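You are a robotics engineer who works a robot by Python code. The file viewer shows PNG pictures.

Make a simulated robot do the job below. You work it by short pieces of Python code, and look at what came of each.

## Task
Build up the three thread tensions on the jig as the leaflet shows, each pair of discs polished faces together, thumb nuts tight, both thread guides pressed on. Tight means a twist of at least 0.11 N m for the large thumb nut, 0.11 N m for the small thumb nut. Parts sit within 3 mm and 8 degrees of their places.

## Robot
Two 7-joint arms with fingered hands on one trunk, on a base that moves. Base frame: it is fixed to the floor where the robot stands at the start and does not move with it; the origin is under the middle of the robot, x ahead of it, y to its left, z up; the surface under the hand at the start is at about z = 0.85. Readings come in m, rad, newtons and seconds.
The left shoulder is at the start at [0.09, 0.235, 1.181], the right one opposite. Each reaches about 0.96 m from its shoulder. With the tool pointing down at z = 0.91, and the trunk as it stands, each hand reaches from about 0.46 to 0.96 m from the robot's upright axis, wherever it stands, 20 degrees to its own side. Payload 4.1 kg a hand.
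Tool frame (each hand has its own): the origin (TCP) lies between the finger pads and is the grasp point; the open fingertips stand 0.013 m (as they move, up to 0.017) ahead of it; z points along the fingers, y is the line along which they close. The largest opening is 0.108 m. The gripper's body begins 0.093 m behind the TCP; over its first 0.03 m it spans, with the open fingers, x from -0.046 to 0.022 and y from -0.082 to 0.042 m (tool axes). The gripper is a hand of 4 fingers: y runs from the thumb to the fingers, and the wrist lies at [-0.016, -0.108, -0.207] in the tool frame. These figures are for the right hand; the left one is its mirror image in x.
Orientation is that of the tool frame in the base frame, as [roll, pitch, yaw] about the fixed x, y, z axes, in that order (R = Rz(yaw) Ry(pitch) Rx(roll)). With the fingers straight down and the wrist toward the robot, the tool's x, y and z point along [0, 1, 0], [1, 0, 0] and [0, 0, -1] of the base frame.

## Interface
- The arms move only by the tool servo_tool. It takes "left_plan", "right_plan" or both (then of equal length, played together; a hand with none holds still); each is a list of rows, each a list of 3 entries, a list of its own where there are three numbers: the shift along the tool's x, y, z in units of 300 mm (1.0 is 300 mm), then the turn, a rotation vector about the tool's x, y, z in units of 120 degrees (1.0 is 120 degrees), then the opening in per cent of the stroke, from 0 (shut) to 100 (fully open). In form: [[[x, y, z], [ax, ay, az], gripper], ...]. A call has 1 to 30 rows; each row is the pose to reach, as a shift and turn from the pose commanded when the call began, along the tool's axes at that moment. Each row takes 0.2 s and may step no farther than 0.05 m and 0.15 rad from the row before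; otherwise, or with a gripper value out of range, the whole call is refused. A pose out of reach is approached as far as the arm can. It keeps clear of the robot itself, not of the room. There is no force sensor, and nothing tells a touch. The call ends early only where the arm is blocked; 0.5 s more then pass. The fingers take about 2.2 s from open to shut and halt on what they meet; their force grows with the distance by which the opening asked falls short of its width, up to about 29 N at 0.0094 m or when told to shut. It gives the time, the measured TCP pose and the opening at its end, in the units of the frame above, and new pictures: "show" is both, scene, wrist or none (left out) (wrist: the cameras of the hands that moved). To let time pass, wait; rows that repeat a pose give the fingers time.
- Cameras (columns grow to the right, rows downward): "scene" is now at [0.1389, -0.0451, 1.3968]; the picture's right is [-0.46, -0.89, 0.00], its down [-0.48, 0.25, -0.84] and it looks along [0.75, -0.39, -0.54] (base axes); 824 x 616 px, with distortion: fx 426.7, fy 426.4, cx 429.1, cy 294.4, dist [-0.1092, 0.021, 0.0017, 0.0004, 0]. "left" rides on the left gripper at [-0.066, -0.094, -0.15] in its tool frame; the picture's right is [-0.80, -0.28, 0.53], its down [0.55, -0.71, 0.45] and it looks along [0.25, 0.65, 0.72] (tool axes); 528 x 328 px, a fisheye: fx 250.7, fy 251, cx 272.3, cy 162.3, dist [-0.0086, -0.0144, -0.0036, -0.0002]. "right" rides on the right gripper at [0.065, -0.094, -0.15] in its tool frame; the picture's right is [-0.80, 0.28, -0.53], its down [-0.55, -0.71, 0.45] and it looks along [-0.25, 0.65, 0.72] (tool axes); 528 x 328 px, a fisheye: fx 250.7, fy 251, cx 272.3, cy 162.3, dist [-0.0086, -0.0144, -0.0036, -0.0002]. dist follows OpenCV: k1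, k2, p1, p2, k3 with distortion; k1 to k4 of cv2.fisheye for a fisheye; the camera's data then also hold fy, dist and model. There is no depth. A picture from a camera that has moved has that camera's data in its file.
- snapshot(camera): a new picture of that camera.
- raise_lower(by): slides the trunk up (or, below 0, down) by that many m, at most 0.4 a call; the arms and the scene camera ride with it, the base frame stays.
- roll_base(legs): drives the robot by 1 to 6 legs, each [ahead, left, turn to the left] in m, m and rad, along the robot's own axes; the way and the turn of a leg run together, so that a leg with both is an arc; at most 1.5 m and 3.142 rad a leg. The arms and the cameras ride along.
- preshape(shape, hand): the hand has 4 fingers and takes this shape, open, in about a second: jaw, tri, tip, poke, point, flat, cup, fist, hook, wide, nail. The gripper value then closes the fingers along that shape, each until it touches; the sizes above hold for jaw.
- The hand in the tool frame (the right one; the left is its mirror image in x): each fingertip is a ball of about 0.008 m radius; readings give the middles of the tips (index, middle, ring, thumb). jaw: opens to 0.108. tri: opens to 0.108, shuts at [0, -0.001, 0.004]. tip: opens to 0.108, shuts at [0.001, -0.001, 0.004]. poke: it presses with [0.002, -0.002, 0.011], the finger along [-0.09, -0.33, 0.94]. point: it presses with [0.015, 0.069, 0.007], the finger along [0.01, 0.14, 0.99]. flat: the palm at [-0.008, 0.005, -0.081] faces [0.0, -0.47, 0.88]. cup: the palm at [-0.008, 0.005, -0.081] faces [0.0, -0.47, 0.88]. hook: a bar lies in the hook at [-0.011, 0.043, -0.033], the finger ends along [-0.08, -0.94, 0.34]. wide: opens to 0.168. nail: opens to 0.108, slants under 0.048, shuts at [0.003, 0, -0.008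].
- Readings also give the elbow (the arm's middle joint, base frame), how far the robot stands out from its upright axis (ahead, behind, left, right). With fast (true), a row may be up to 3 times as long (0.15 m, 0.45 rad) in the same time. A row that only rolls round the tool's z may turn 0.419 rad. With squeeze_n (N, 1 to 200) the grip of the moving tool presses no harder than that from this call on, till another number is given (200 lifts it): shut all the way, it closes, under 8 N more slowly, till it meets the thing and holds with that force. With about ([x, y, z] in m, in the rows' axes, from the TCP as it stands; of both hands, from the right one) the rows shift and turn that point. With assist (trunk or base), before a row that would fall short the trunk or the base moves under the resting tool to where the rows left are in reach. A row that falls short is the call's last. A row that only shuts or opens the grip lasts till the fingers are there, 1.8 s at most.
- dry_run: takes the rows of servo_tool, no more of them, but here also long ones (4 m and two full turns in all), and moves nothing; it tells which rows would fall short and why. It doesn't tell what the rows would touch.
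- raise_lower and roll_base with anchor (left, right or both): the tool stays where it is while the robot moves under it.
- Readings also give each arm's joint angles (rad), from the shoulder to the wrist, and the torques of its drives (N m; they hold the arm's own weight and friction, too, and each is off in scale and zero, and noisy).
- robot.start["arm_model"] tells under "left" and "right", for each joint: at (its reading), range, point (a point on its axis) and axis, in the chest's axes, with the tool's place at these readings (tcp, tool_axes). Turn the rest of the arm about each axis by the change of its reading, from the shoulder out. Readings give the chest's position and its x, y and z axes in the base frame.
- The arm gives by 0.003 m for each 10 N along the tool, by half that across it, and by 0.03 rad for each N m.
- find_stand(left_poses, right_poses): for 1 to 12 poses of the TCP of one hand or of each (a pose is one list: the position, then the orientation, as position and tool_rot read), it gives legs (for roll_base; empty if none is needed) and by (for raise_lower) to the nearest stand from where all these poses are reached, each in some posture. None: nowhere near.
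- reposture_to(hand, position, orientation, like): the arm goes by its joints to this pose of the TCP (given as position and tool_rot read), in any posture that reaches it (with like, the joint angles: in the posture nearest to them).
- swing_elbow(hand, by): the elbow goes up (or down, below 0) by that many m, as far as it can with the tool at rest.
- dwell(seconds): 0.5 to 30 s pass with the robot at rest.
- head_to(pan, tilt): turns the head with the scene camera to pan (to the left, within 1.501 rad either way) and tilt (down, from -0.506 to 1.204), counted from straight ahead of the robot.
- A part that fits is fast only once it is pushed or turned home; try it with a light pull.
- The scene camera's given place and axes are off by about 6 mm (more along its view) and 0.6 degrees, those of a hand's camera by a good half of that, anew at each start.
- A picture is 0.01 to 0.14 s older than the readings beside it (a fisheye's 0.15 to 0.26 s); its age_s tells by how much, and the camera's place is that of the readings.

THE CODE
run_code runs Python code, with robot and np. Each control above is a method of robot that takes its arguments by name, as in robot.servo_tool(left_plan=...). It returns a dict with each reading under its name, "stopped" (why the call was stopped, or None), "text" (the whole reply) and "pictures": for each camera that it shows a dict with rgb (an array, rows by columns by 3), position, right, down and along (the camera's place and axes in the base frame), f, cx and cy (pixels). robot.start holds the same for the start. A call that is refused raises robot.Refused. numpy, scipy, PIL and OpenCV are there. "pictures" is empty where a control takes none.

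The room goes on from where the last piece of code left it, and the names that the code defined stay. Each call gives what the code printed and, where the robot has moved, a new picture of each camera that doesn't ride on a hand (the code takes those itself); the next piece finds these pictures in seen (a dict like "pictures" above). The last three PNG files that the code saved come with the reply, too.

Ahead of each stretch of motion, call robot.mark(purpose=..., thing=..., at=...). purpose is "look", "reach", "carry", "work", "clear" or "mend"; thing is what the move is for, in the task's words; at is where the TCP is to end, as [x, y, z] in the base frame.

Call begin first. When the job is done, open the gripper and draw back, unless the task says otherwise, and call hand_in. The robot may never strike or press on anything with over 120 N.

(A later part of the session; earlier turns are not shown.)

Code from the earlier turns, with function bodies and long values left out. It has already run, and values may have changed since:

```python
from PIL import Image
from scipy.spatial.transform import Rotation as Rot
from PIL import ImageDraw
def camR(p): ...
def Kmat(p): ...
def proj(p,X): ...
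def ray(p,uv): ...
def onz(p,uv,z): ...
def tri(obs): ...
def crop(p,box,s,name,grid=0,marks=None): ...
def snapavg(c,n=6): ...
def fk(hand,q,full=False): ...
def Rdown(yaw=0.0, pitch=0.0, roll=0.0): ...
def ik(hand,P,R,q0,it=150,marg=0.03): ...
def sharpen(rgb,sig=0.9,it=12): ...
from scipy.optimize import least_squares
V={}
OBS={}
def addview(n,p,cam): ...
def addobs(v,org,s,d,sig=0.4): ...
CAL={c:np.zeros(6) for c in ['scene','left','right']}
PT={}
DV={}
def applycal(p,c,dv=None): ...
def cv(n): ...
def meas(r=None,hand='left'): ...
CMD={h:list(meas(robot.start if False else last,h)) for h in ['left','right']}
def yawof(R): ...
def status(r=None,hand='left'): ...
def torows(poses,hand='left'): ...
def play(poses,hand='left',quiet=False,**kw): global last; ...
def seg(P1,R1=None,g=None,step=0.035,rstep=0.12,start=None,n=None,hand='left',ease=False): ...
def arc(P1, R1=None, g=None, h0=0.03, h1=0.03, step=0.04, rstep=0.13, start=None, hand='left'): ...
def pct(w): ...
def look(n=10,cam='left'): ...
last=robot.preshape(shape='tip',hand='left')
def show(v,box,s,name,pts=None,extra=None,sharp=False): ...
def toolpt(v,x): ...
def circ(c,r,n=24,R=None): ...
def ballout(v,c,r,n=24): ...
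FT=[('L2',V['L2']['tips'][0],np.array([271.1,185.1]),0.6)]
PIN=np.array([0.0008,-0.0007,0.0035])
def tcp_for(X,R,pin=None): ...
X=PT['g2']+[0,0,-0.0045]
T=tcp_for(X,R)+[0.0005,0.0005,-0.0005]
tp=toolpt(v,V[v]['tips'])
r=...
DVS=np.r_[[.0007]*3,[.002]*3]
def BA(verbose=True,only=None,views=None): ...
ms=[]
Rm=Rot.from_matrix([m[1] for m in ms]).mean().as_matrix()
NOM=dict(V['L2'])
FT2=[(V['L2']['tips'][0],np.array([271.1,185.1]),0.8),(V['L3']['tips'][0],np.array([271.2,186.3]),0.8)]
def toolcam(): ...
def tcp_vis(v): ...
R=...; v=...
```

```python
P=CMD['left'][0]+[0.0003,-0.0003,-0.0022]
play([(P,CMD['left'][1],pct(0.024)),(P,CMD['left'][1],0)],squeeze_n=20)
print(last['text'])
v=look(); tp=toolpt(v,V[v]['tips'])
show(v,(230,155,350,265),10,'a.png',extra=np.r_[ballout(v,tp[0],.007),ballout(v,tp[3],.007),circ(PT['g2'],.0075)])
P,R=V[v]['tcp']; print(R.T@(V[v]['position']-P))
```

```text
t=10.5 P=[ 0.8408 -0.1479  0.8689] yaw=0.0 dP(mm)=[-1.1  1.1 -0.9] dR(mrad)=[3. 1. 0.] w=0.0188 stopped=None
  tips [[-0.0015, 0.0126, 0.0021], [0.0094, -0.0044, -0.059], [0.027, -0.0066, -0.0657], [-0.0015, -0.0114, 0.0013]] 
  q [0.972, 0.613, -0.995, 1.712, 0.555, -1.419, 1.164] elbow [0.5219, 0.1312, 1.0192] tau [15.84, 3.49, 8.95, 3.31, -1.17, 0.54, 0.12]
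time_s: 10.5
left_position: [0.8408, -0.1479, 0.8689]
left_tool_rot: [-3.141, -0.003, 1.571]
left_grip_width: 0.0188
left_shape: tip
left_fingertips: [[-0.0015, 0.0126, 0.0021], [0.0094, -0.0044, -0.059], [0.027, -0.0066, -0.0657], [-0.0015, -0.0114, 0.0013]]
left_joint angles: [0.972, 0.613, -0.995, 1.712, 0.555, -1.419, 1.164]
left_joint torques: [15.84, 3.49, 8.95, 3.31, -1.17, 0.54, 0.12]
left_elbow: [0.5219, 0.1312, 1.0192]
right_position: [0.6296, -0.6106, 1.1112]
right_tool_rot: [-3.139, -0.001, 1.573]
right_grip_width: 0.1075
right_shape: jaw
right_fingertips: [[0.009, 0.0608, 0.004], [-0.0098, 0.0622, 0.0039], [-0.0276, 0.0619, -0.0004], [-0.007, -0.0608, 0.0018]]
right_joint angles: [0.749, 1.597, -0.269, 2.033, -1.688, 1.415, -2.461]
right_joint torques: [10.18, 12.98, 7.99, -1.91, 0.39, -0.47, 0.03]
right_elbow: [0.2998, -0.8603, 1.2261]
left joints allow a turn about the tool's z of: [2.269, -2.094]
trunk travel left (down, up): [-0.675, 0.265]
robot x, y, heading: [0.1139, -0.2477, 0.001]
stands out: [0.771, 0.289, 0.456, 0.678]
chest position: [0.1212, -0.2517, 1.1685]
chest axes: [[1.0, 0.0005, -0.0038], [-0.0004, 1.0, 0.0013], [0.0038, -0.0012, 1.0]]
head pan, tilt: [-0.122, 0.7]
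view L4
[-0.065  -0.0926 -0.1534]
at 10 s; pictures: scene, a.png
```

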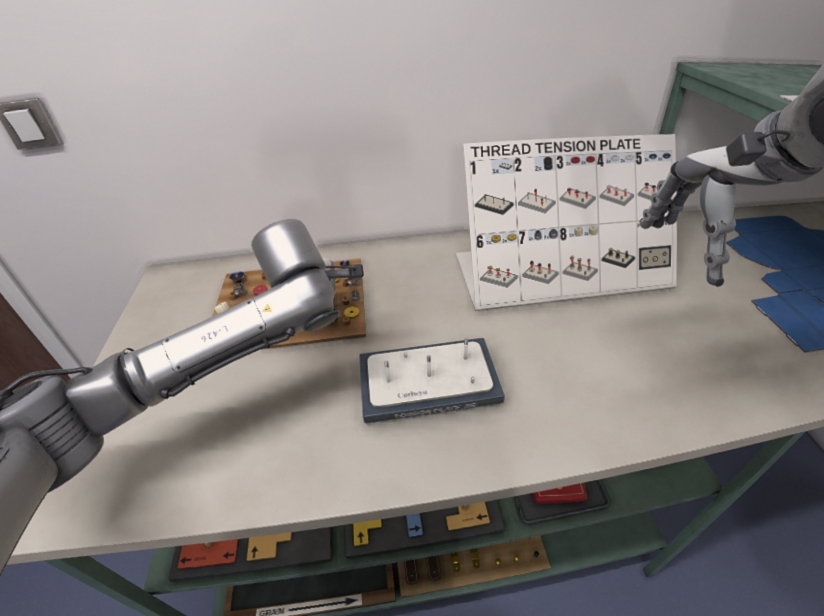

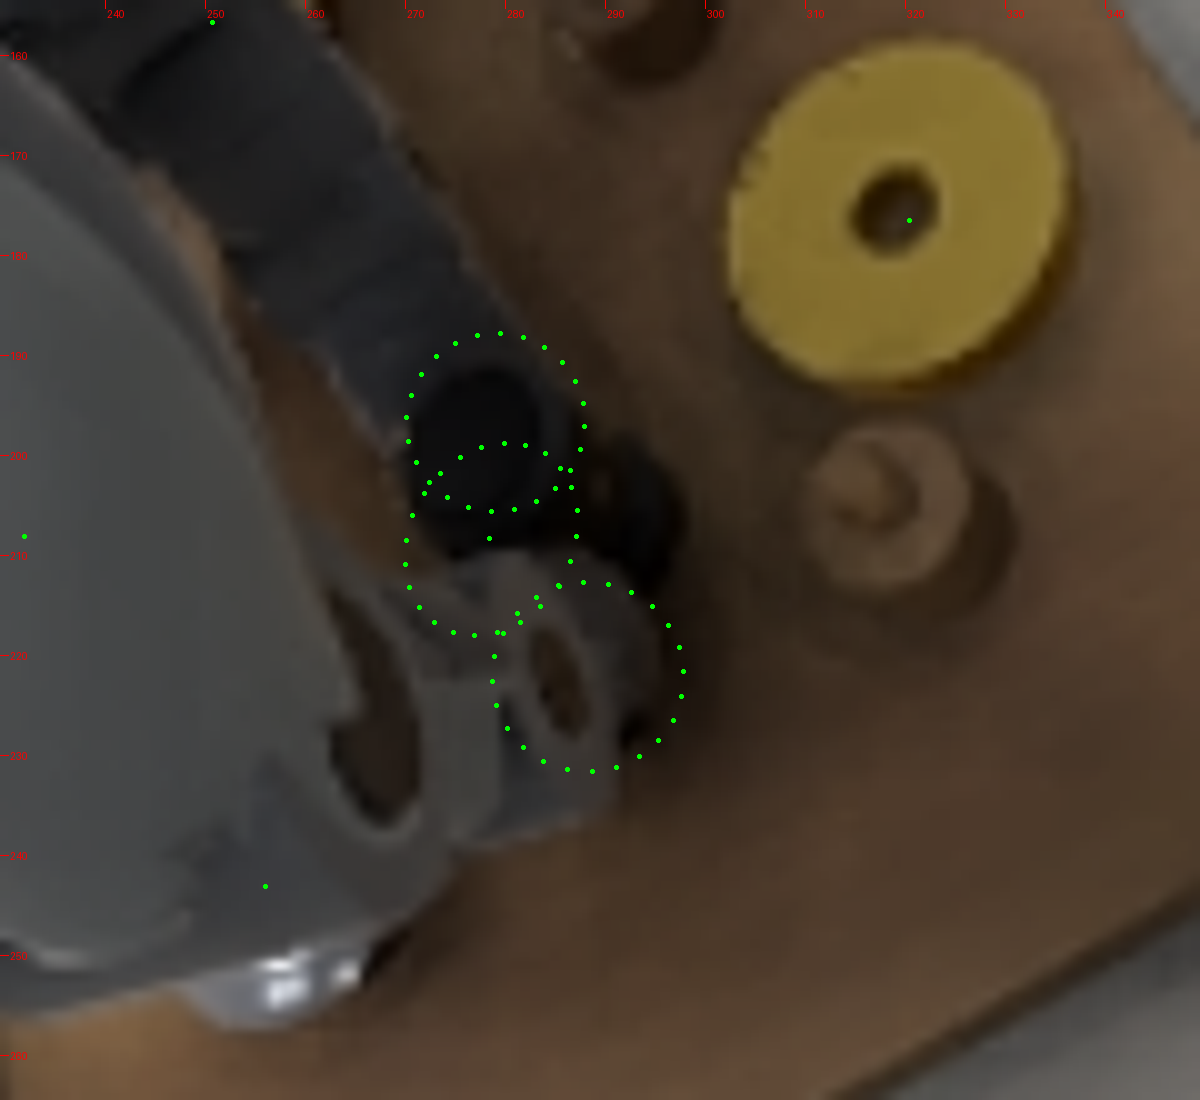

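```python
def gam(rgb,g=0.5,mx=255): return 255*(np.clip(rgb/mx,0,1))**g
p=snapavg('left',30)
a=crop(gam(V['L3']['rgb'],0.6,110),(250,170,315,245),12,None,10)
b=crop(gam(p['rgb'],0.6,110),(250,170,315,245),12,None,10)
def side(ims,name):
    W=sum(i.width for i in ims);H=max(i.height for i in ims); o=Image.new('RGB',(W,H)); x=0
    for i in ims: o.paste(i,(x,0)); x+=i.width
    o.save(name)
side([a,b],'a.png')
print(p['position'],V['L4']['position'])
```

```text
[ 0.7483 -0.2134  1.0222] [ 0.7483 -0.2134  1.0222]
at 10 s; pictures: a.png
```

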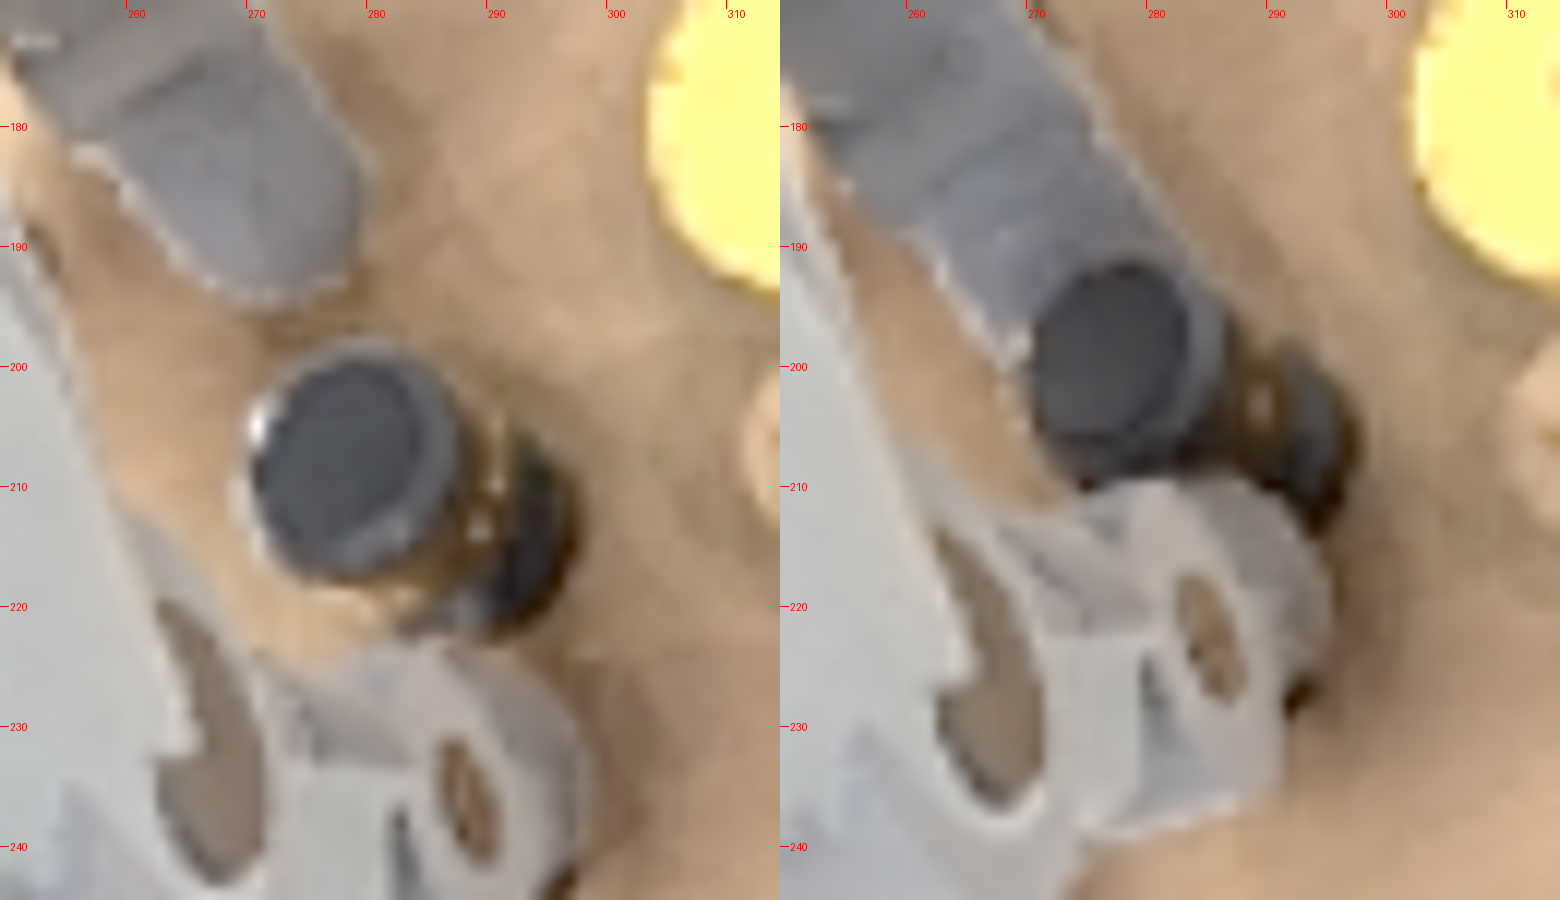

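```python
robot.mark(purpose='carry',thing='thread guide',at=[0.717,-0.2746,0.89])
R=Rdown(-90)
P0,R0_=CMD['left']
path=seg(P0+[0,0,0.012],step=0.008)
path+=arc([0.719,-0.2715,0.914],R,h0=0.06,h1=0.04,start=path[-1])
print(len(path))
play(path)
d=robot.dry_run(left_plan=[[[0,0,0],[0,0,0],0]]); print(d)
v=look(20); vs=look(3,'scene')
P,R=V[v]['tcp']; print(R.T@(V[v]['position']-P))
show(v,(0,0,528,328),3,'a.png')
show(vs,(340,280,480,400),10,'b.png')
```

```text
21
t=15.1 P=[ 0.7175 -0.2717  0.9153] yaw=-89.8 dP(mm)=[-1.5 -0.2  1.3] dR(mrad)=[-2.  4.  3.] w=0.0144 stopped=None
  tips [[-0.0027, 0.0112, 0.0025], [0.0089, -0.003, -0.0638], [0.0277, -0.0042, -0.0713], [-0.0009, -0.0101, 0.0008]] 
  q [1.126, 0.639, -0.974, 1.81, 1.497, -1.154, -0.302] elbow [0.5476, 0.1261, 1.0753] tau [15.69, 3.57, 10.69, 2.28, -0.44, 0.93, 0.21]
{'stopped': None, 'text': 'every row is in reach\nleft fingertips at the last pose, as now bent (base frame): [[0.715, -0.283, 0.911], [0.727, -0.268, 0.978], [0.745, -0.267, 0.985], [0.717, -0.261, 0.913]]', 'every row is in reach': '', 'left fingertips at the last pose, as now bent (base frame)': [[0.715, -0.283, 0.911], [0.727, -0.268, 0.978], [0.745, -0.267, 0.985], [0.717, -0.261, 0.913]], 'pictures': {}}
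view L5
view S6
[-0.0652 -0.0944 -0.1511]
at 15 s; pictures: scene, a.png, b.png
```

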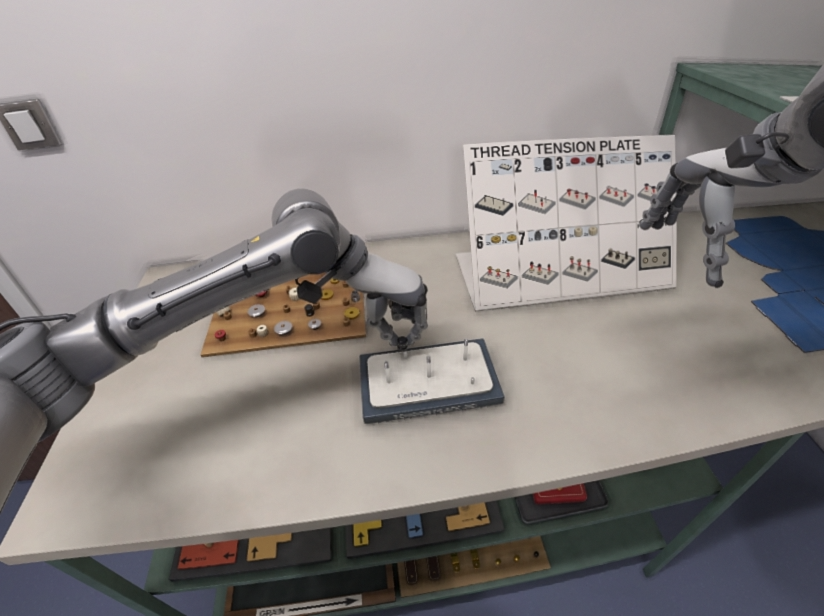

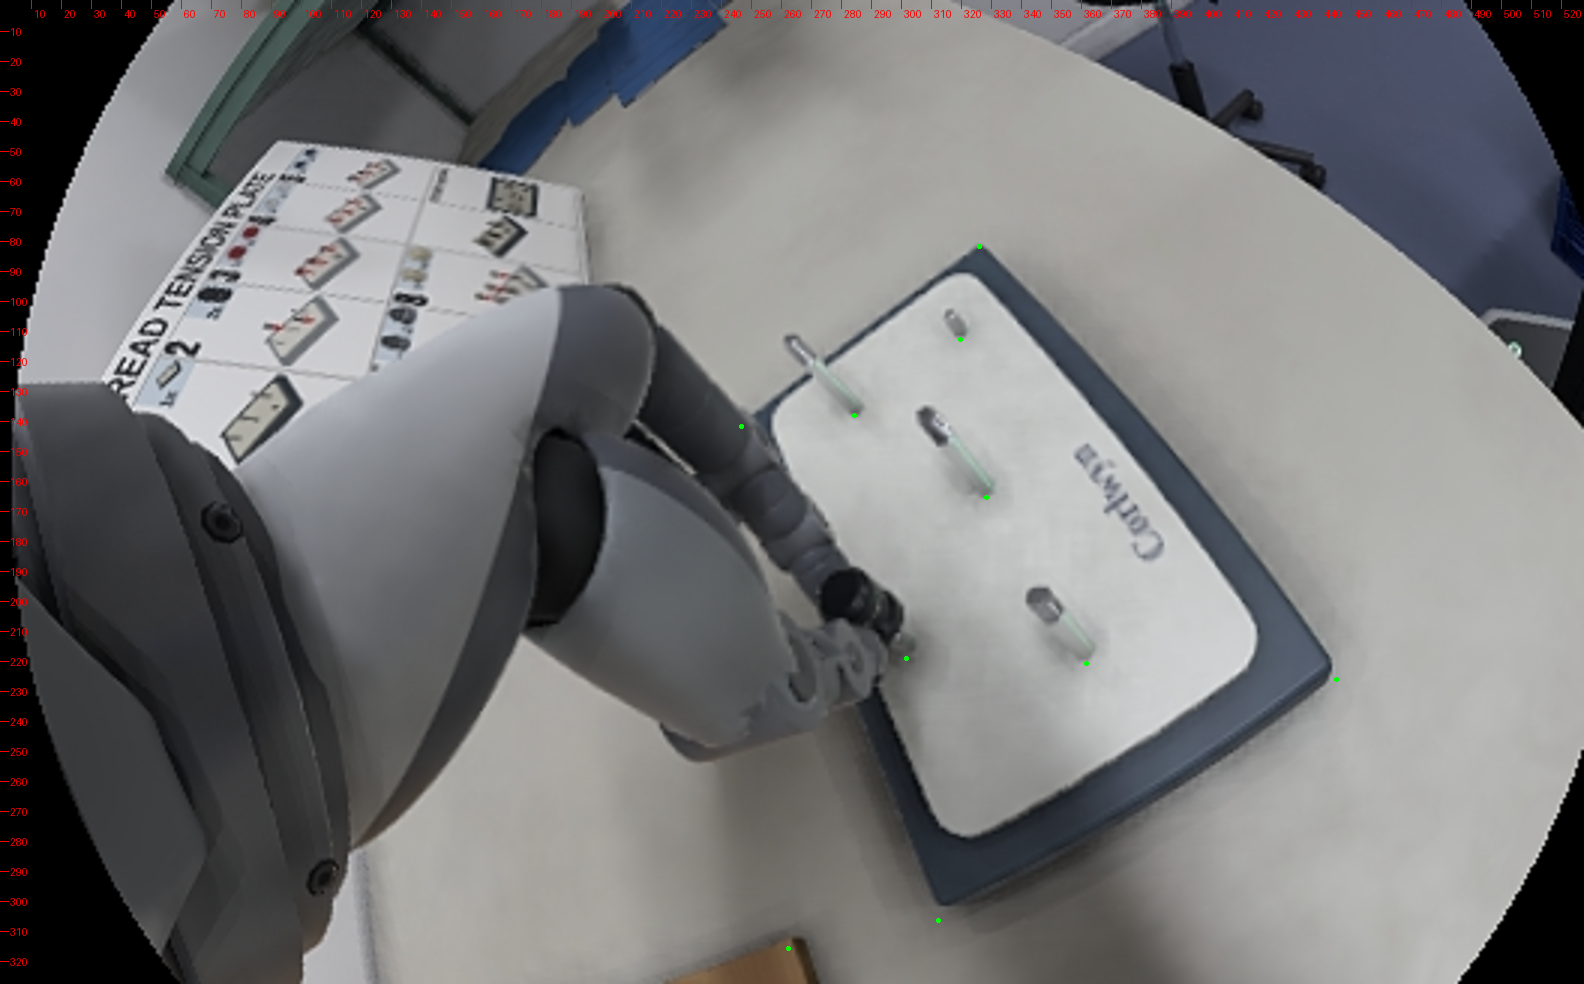

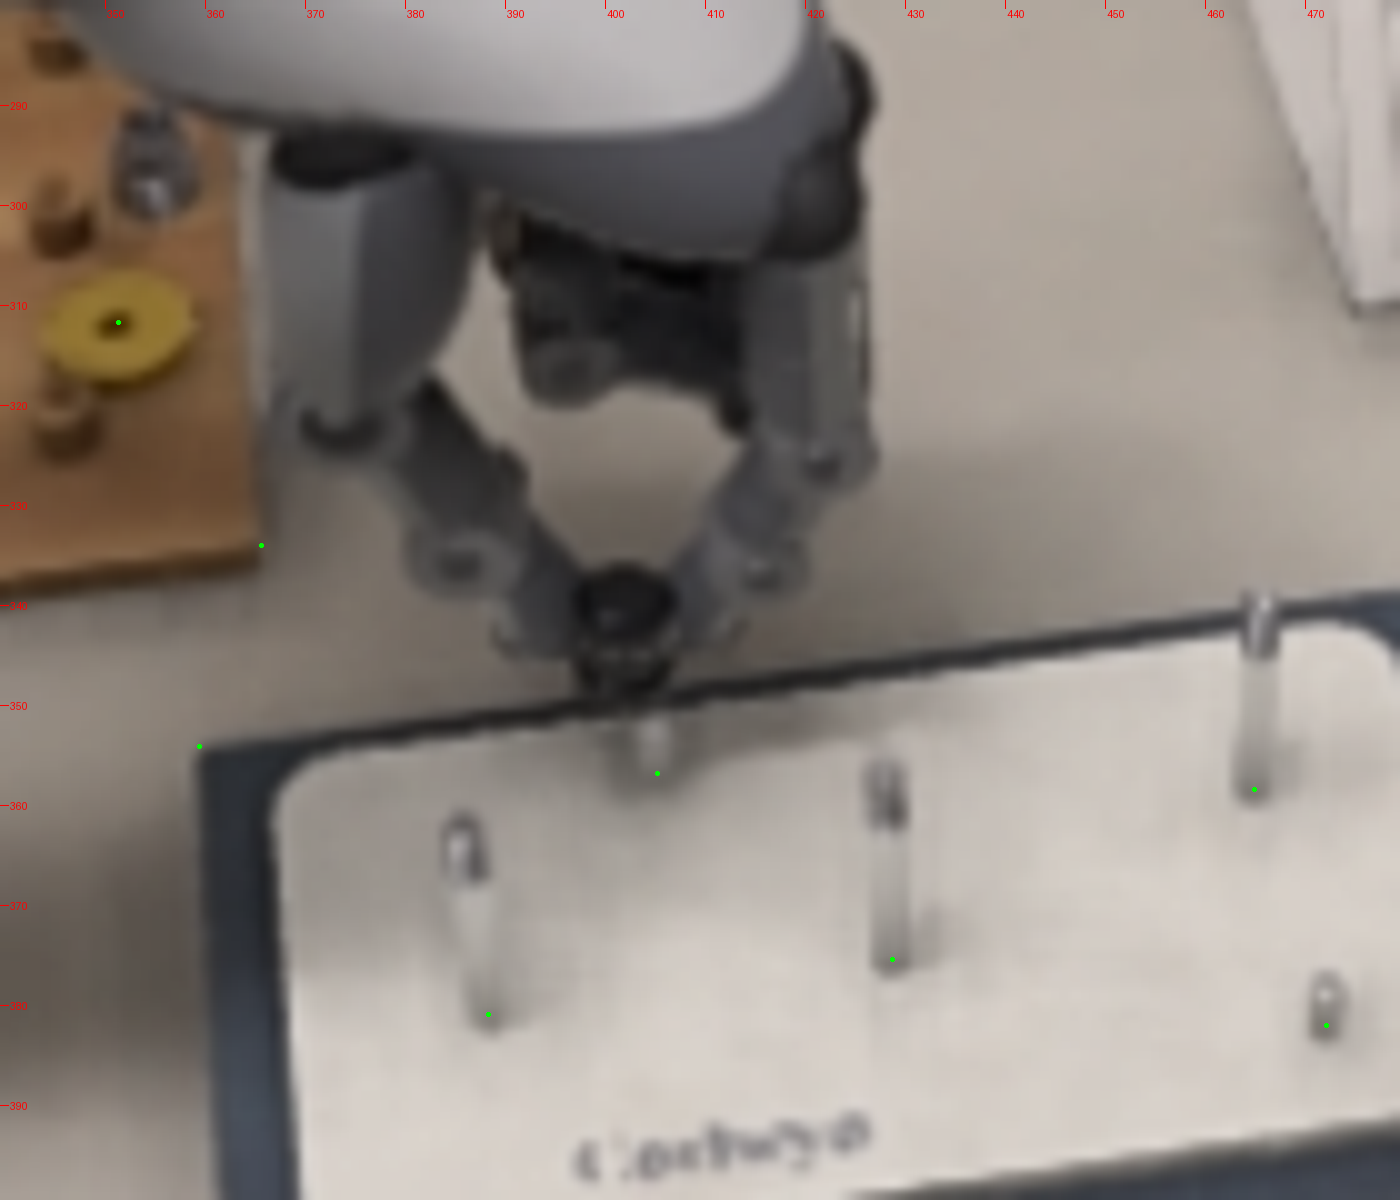

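```python
show('L5',(245,70,375,180),11,'a.png',pts=[])
a=crop(gam(V['L5']['rgb'],0.6,200),(260,175,375,240),14,'b.png',10)
show('L5',(245,195,460,328),7,'c.png',pts=[])
```

```text
at 15 s; pictures: a.png, b.png, c.png
```

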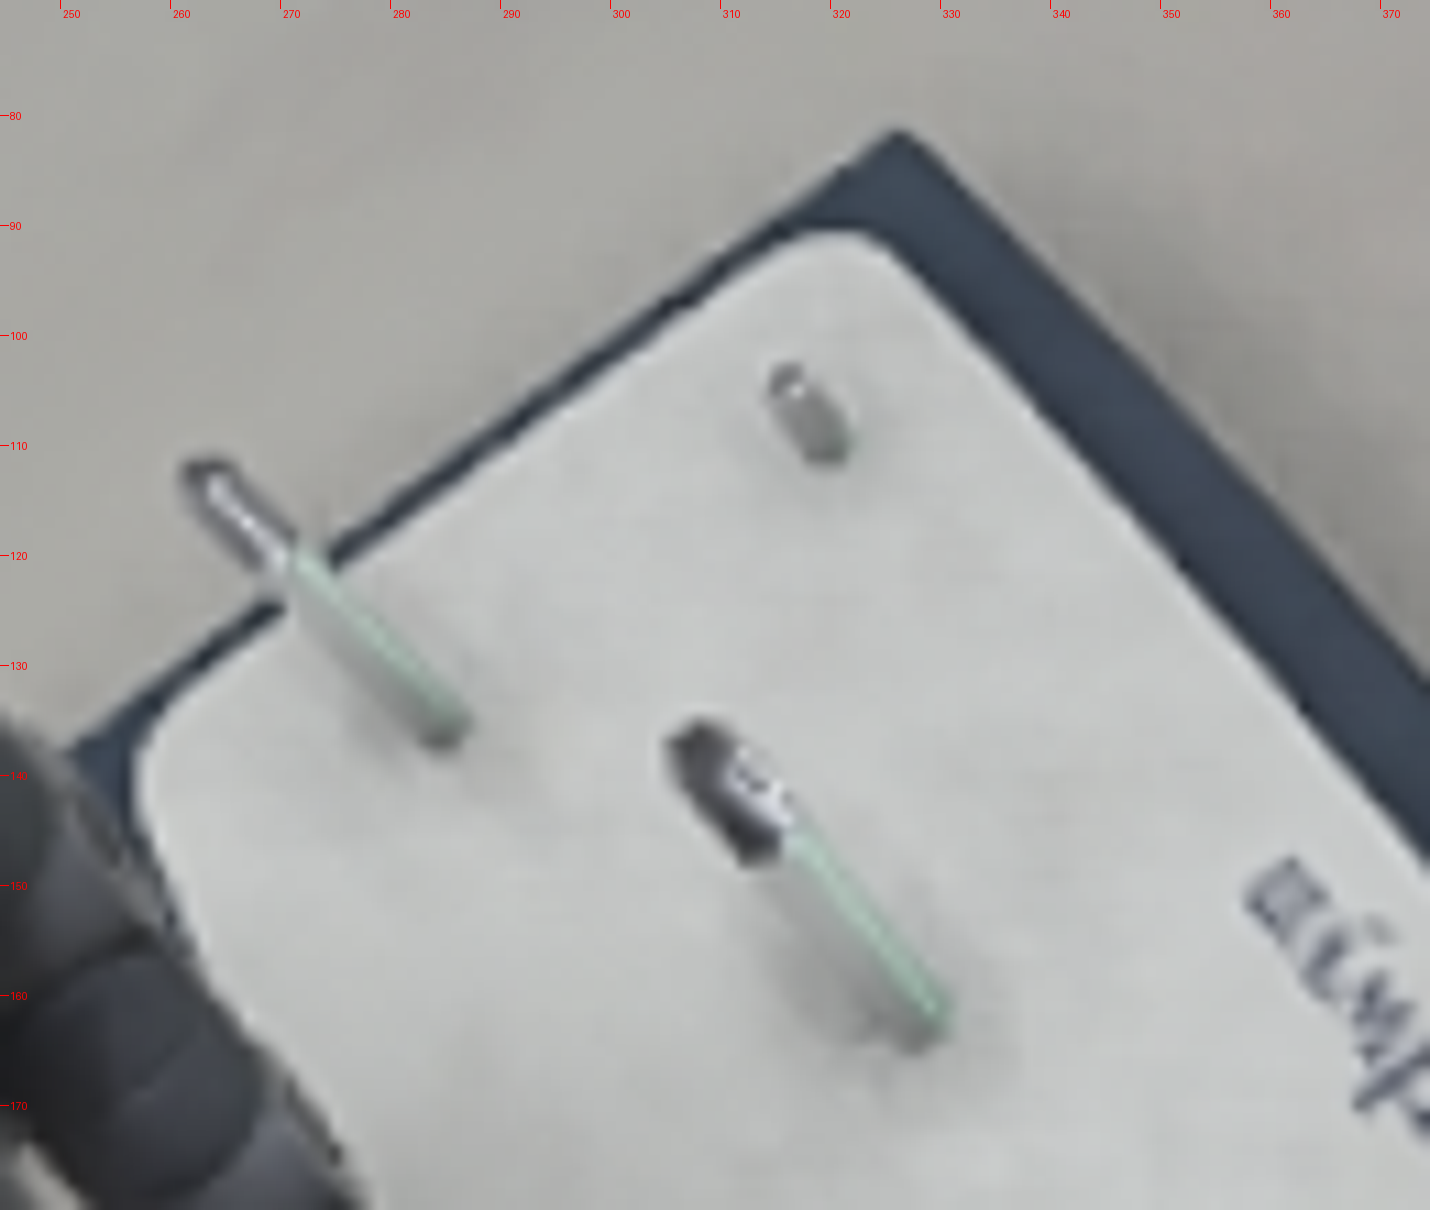

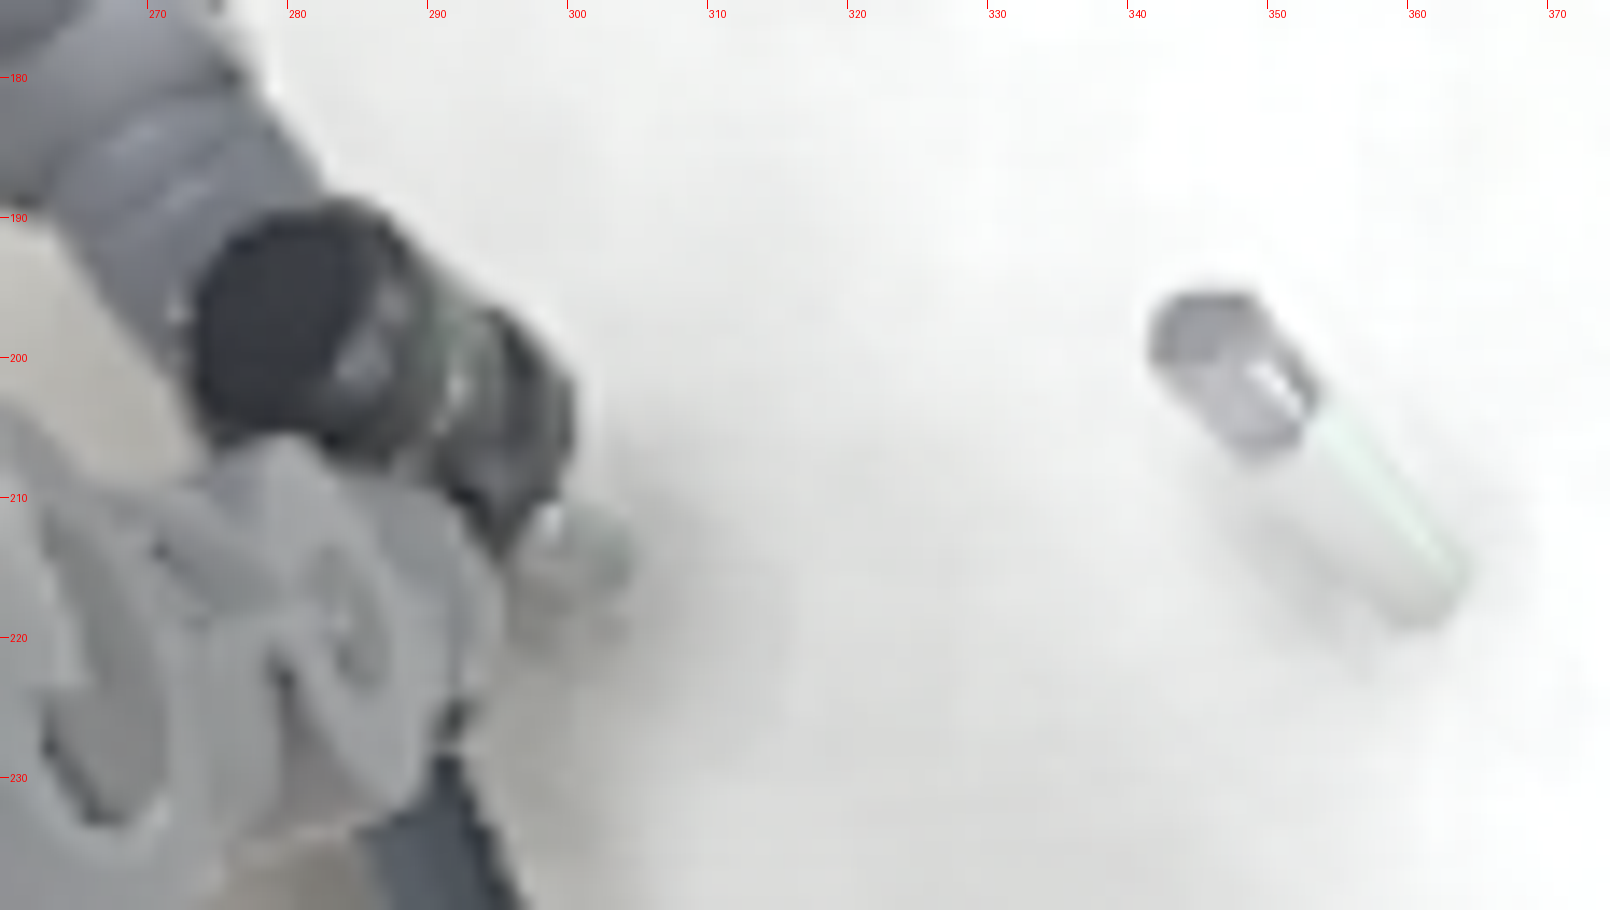

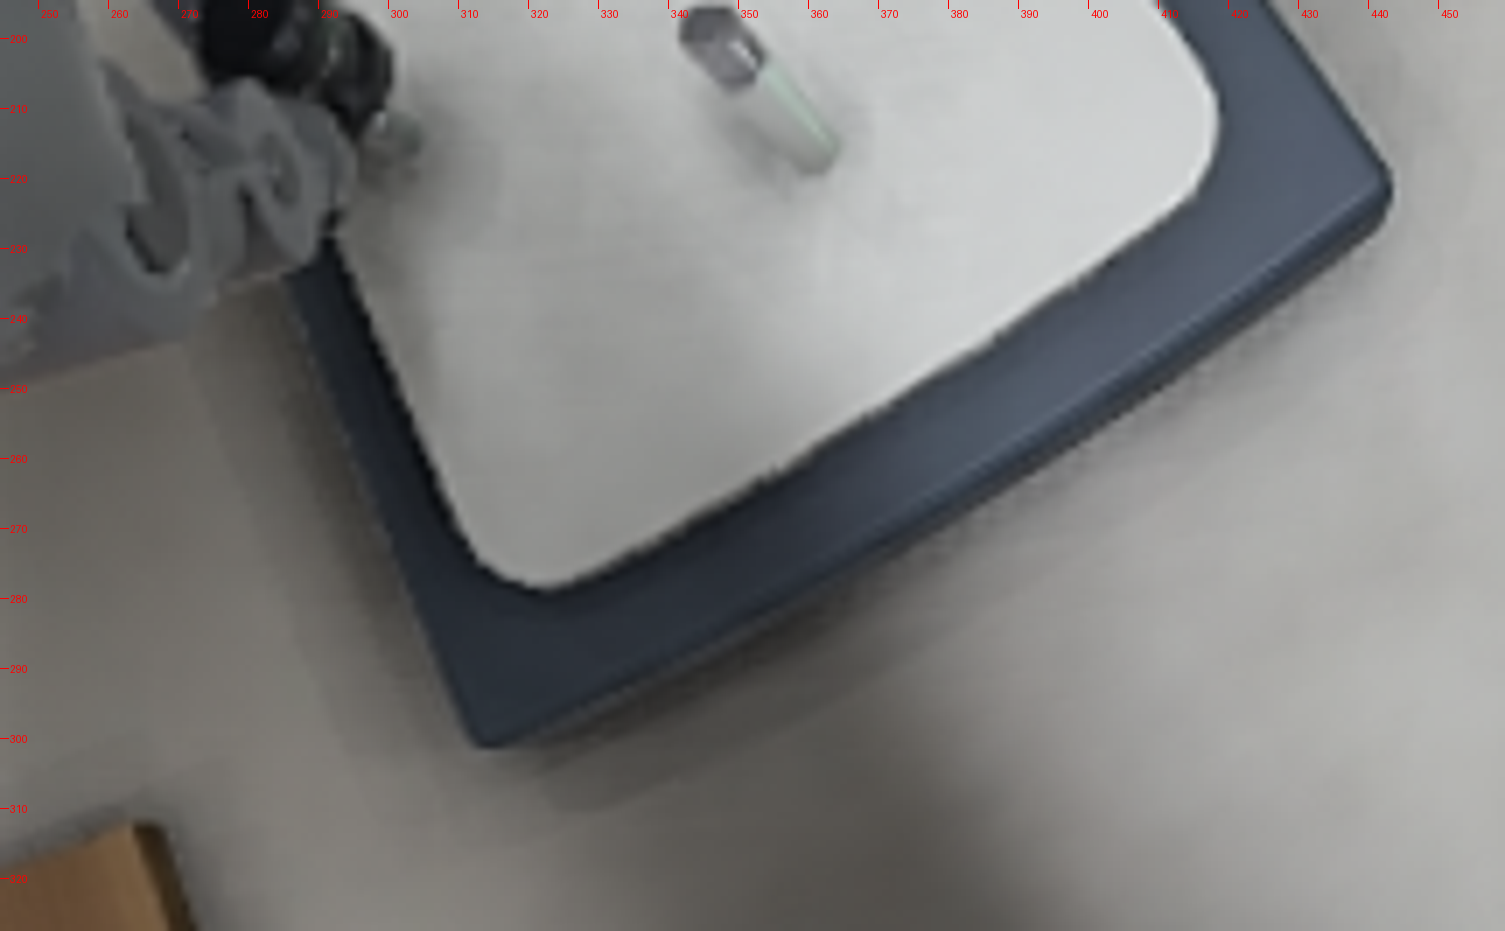

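```python
addobs('L5',(245,70),11,dict(s3t=(203,475),s3b=(440,723),s2t=(697,742),s2b=(918,1022),p2b=(824,443),p2t=(788,382),jFR=(898,128)),0.4)
addobs('L5',(260,175),14,dict(s1t=(1200,328),s1b=(1420,585),p1b=(588,555)),0.45)
addobs('L5',(245,195),7,dict(jFL=(1388,170),jBL=(478,748),cFR=(133,822)),0.8)
addobs('S6',(340,280),10,dict(s1t=(463,828),s2t=(886,773),s3t=(1260,601),s1b=(488,1020),s2b=(890,963),s3b=(1254,792),p2b=(1326,1028),p2t=(1326,985),jBL=(196,750),wL2=(114,325),cFR=(260,552)),0.45)
addobs('S2',(350,330),10,dict(s1t=(363,320),s2t=(789,264),s3t=(1161,90),p2t=(1228,476),p1t=(556,222)),0.45)
addobs('S0',(350,315),10,dict(s1t=(426,398),s2t=(737,282),s3t=(962,108),p1t=(484,350),p2t=(1097,388)),0.45)
addobs('L1',(430,140),8,dict(s1t=(447,740),s2t=(654,524),p1t=(403,507)),0.5)
addobs('L2',(395,225),9,dict(p1t=(925,325)),0.5)
BA()
```

```text
L0 rms 0.12 dv [-0.   0.2 -0.2  0.9  1.2  0.6] []
L1 rms 0.19 dv [-0.  -0.1 -0.3  0.2  1.   0.6] []
L2 rms 0.14 dv [-0.3 -0.4 -0.5 -1.6 -0.2 -1.2] []
L3 rms 0.28 dv [ 0.5  0.2  0.8  0.6 -0.9  0.5] []
L5 rms 0.33 dv [ 0.1  0.3  0.2 -0.2 -0.3 -0.3] [('jFL', array([0.8, 1.2]))]
R0 rms 0.4 dv [-0.1 -0.1  0.  -0.5  0.3 -0.2] [('jFR', array([ 1.1, -0. ]))]
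S0 rms 0.21 dv [-0.  -0.1  0.2  0.3 -0.2 -0. ] []
S2 rms 0.24 dv [-0.1 -0.  -0.   0.  -0.   0.2] [('jFL', array([0.3, 0.9])), ('jFR', array([-0.4,  0.9]))]
S6 rms 0.1 dv [ 0.   0.1 -0.1  0.4 -0.2 -0.3] []
scene [ 2.8 -1.1 -9.7  4.  -6.3 16.4] +- [2.3 2.3 2.3 3.2 3.2 2.9]
left [-2.3  1.3 -3.9 -5.8 -1.8  2.7] +- [0.6 0.7 1.2 2.9 2.2 2.4]
cBL [1.0159 0.0869 0.8604] [2.4 1.3 2.3]
cBR [ 1.0282 -0.2031  0.859 ] [2.2 1.  2.3]
cFL [0.7841 0.0783 0.8582] [1.5 1.  2. ]
cFR [ 0.7942 -0.2114  0.8577] [0.9 0.6 1.7]
dL1 [ 0.8764 -0.0067  0.8732] [1.1 0.9 1.6]
dL2 [ 0.8221 -0.0646  0.8728] [0.9 0.8 1.5]
dS [ 0.8238 -0.1209  0.8728] [1.2 0.7 1.8]
g1 [ 0.8636 -0.1081  0.8746] [1.3 0.8 1.9]
g2 [ 0.8384 -0.1494  0.8758] [1.  0.7 1.6]
jBL [ 0.7366 -0.2016  0.8699] [0.8 0.6 1.6]
jBR [ 0.7445 -0.4107  0.8703] [1.6 1.4 2.3]
jFL [ 0.6134 -0.2063  0.8706] [0.9 0.8 1.8]
jFR [ 0.6212 -0.4146  0.87  ] [1.2 1.3 1.9]
nL1 [ 0.9168 -0.0763  0.8741] [1.6 0.9 2. ]
nS [ 0.8211 -0.0271  0.8736] [0.9 0.8 1.5]
p1b [ 0.7142 -0.276   0.8773] [0.8 0.8 1.7]
p1t [ 0.7143 -0.2762  0.8871] [0.9 0.8 1.6]
p2b [ 0.6493 -0.372   0.877 ] [1.  1.1 1.7]
p2t [ 0.649  -0.3714  0.8873] [1.  1.1 1.7]
s1b [ 0.669  -0.2461  0.8768] [0.8 0.7 1.6]
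s1t [ 0.6689 -0.2463  0.9209] [0.8 0.7 1.5]
s2b [ 0.6711 -0.3084  0.877 ] [0.9 0.9 1.7]
s2t [ 0.6707 -0.3087  0.9212] [0.9 0.9 1.5]
s3b [ 0.697  -0.3701  0.8775] [1.1 1.1 1.7]
s3t [ 0.6967 -0.3693  0.9213] [1.1 1.1 1.6]
wL1 [ 0.9109 -0.136   0.8651] [1.6 0.9 2. ]
wL2 [ 0.8488 -0.1865  0.8654] [1.1 0.7 1.8]
wS [ 0.9544 -0.1509  0.8655] [1.6 0.9 1.9]
at 15 s; pictures: none, as the robot has not moved
```

```python
def axR(a):
    a=np.array(a,float);a/=np.linalg.norm(a); w=np.cross([0,0,1.],a); s=np.linalg.norm(w)
    return np.eye(3) if s<1e-9 else Rot.from_rotvec(w/s*np.arctan2(s,a[2])).as_matrix()
def rings(c,a,prof,n=28):
    R=axR(a); return np.concatenate([circ(np.array(c)+R[:,2]*z,r,n,R) for r,z in prof])
def ov(v,center,half,s,X=None,g=0.7,mx=None,sharp=False,name=None):
    p=cv(v) if isinstance(v,str) else v
    u=proj(p,center)[0] if len(center)==3 else np.array(center)
    hx,hy=(half,half) if np.isscalar(half) else half
    box=(int(u[0]-hx),int(u[1]-hy),int(u[0]-hx)+2*hx,int(u[1]-hy)+2*hy)
    rgb=sharpen(p['rgb'],0.8,8) if sharp else p['rgb']
    sub=rgb[max(box[1],0):box[3],max(box[0],0):box[2]]
    mx=mx or np.percentile(sub,99.5)
    im=crop(gam(rgb,g,mx),box,s,None,10); d=ImageDraw.Draw(im)
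    if X is not None:
        for m in proj(p,X):
            x=(m[0]-box[0]+.5)*s;y=(m[1]-box[1]+.5)*s; d.ellipse([x-1.2,y-1.2,x+1.2,y+1.2],fill=(0,255,0))
    d.text((4,im.height-14),f'{v if isinstance(v,str) else ""} org {box[:2]} s {s}',fill=(255,255,0))
    print(v if isinstance(v,str) else '', 'org',box[:2],'s',s,'width',im.width)
    if name: im.save(name)
    return im
def px(org,s,pts): return np.array(org)+np.array(pts,float)/s-0.5
def ringres(p,c,a,r,z,uv):
    R=axR(a); C=proj(p,circ(np.array(c)+R[:,2]*z,r,180,R)); cen=C.mean(0); out=[]
    for u in np.atleast_2d(uv):
        i=np.argmin(((C-u)**2).sum(1)); t=C[(i+1)%180]-C[i-1]; n=np.array([t[1],-t[0]]); n/=np.linalg.norm(n)+1e-12
        if n@(C[i]-cen)<0: n=-n
        out.append(n@(u-C[i]))
    return np.array(out)
GP=[(.0062,.018),(.0075,.0165),(.0075,.0135),(.0075,.0045),(.0075,.0012)]
top,e=tri([(cv('L5'),px((260,175),14,(277,305))),(cv('S6'),px((340,280),10,(625,597)))]); print(top,e)
a=np.array([0,0,1.]); c=top-a*.018
i1=ov('L3',PT['g2']-[0,0,.009],22,12,rings(PT['g2']-[0,0,.018],a,GP))
i2=ov('L5',c+a*.007,22,12,np.r_[rings(c,a,GP),rings(PT['p1b'],a,[(.0028,0),(.0028,.009)],12)])
i3=ov('S6',c+a*.003,14,19,np.r_[rings(c,a,GP),rings(PT['p1b'],a,[(.0028,0),(.0028,.009)],12)],sharp=True)
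side([i1,i2,i3],'a.png')
P,R=tcp_vis('L5'); print(P,R.T@(c-P),R.T@(top-P))
```

```text
[ 0.7101 -0.2736  0.9236] [array([0.58, 0.19]), array([ 0.13, -0.27])]
L3 org (262, 189) s 12 width 528
L5 org (265, 179) s 12 width 528
S6 org (388, 331) s 19 width 532
[ 0.718  -0.2711  0.9167] [-0.0079  0.0024  0.0112] [-0.0079  0.0025 -0.0068]
at 15 s; pictures: a.png
```

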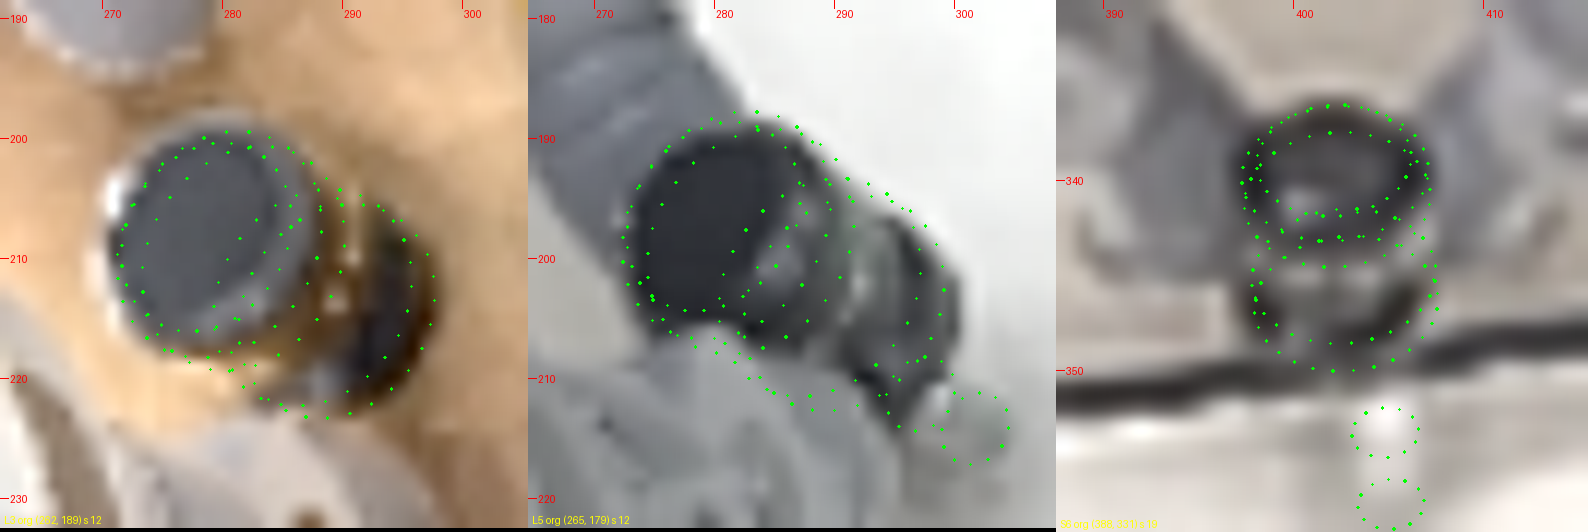

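```python
i1=ov('L3',(284,210),19,20,None,g=0.6,mx=130)
i2=ov('L5',(287,201),19,20,None,g=0.6,mx=200)
side([i1,i2],'a.png')
P,R=tcp_vis('L5'); tp=P+V['L5']['tips']@R.T
i3=ov('S6',(402,343),19,20,None,sharp=True,g=0.6)
i4=ov('S6',(402,343),19,20,np.r_[ballout('S6',tp[0],.007),ballout('S6',tp[3],.007)],g=0.6)
side([i3,i4],'b.png')
```

```text
L3 org (265, 191) s 20 width 760
L5 org (268, 182) s 20 width 760
S6 org (383, 324) s 20 width 760
S6 org (383, 324) s 20 width 760
at 15 s; pictures: a.png, b.png
```

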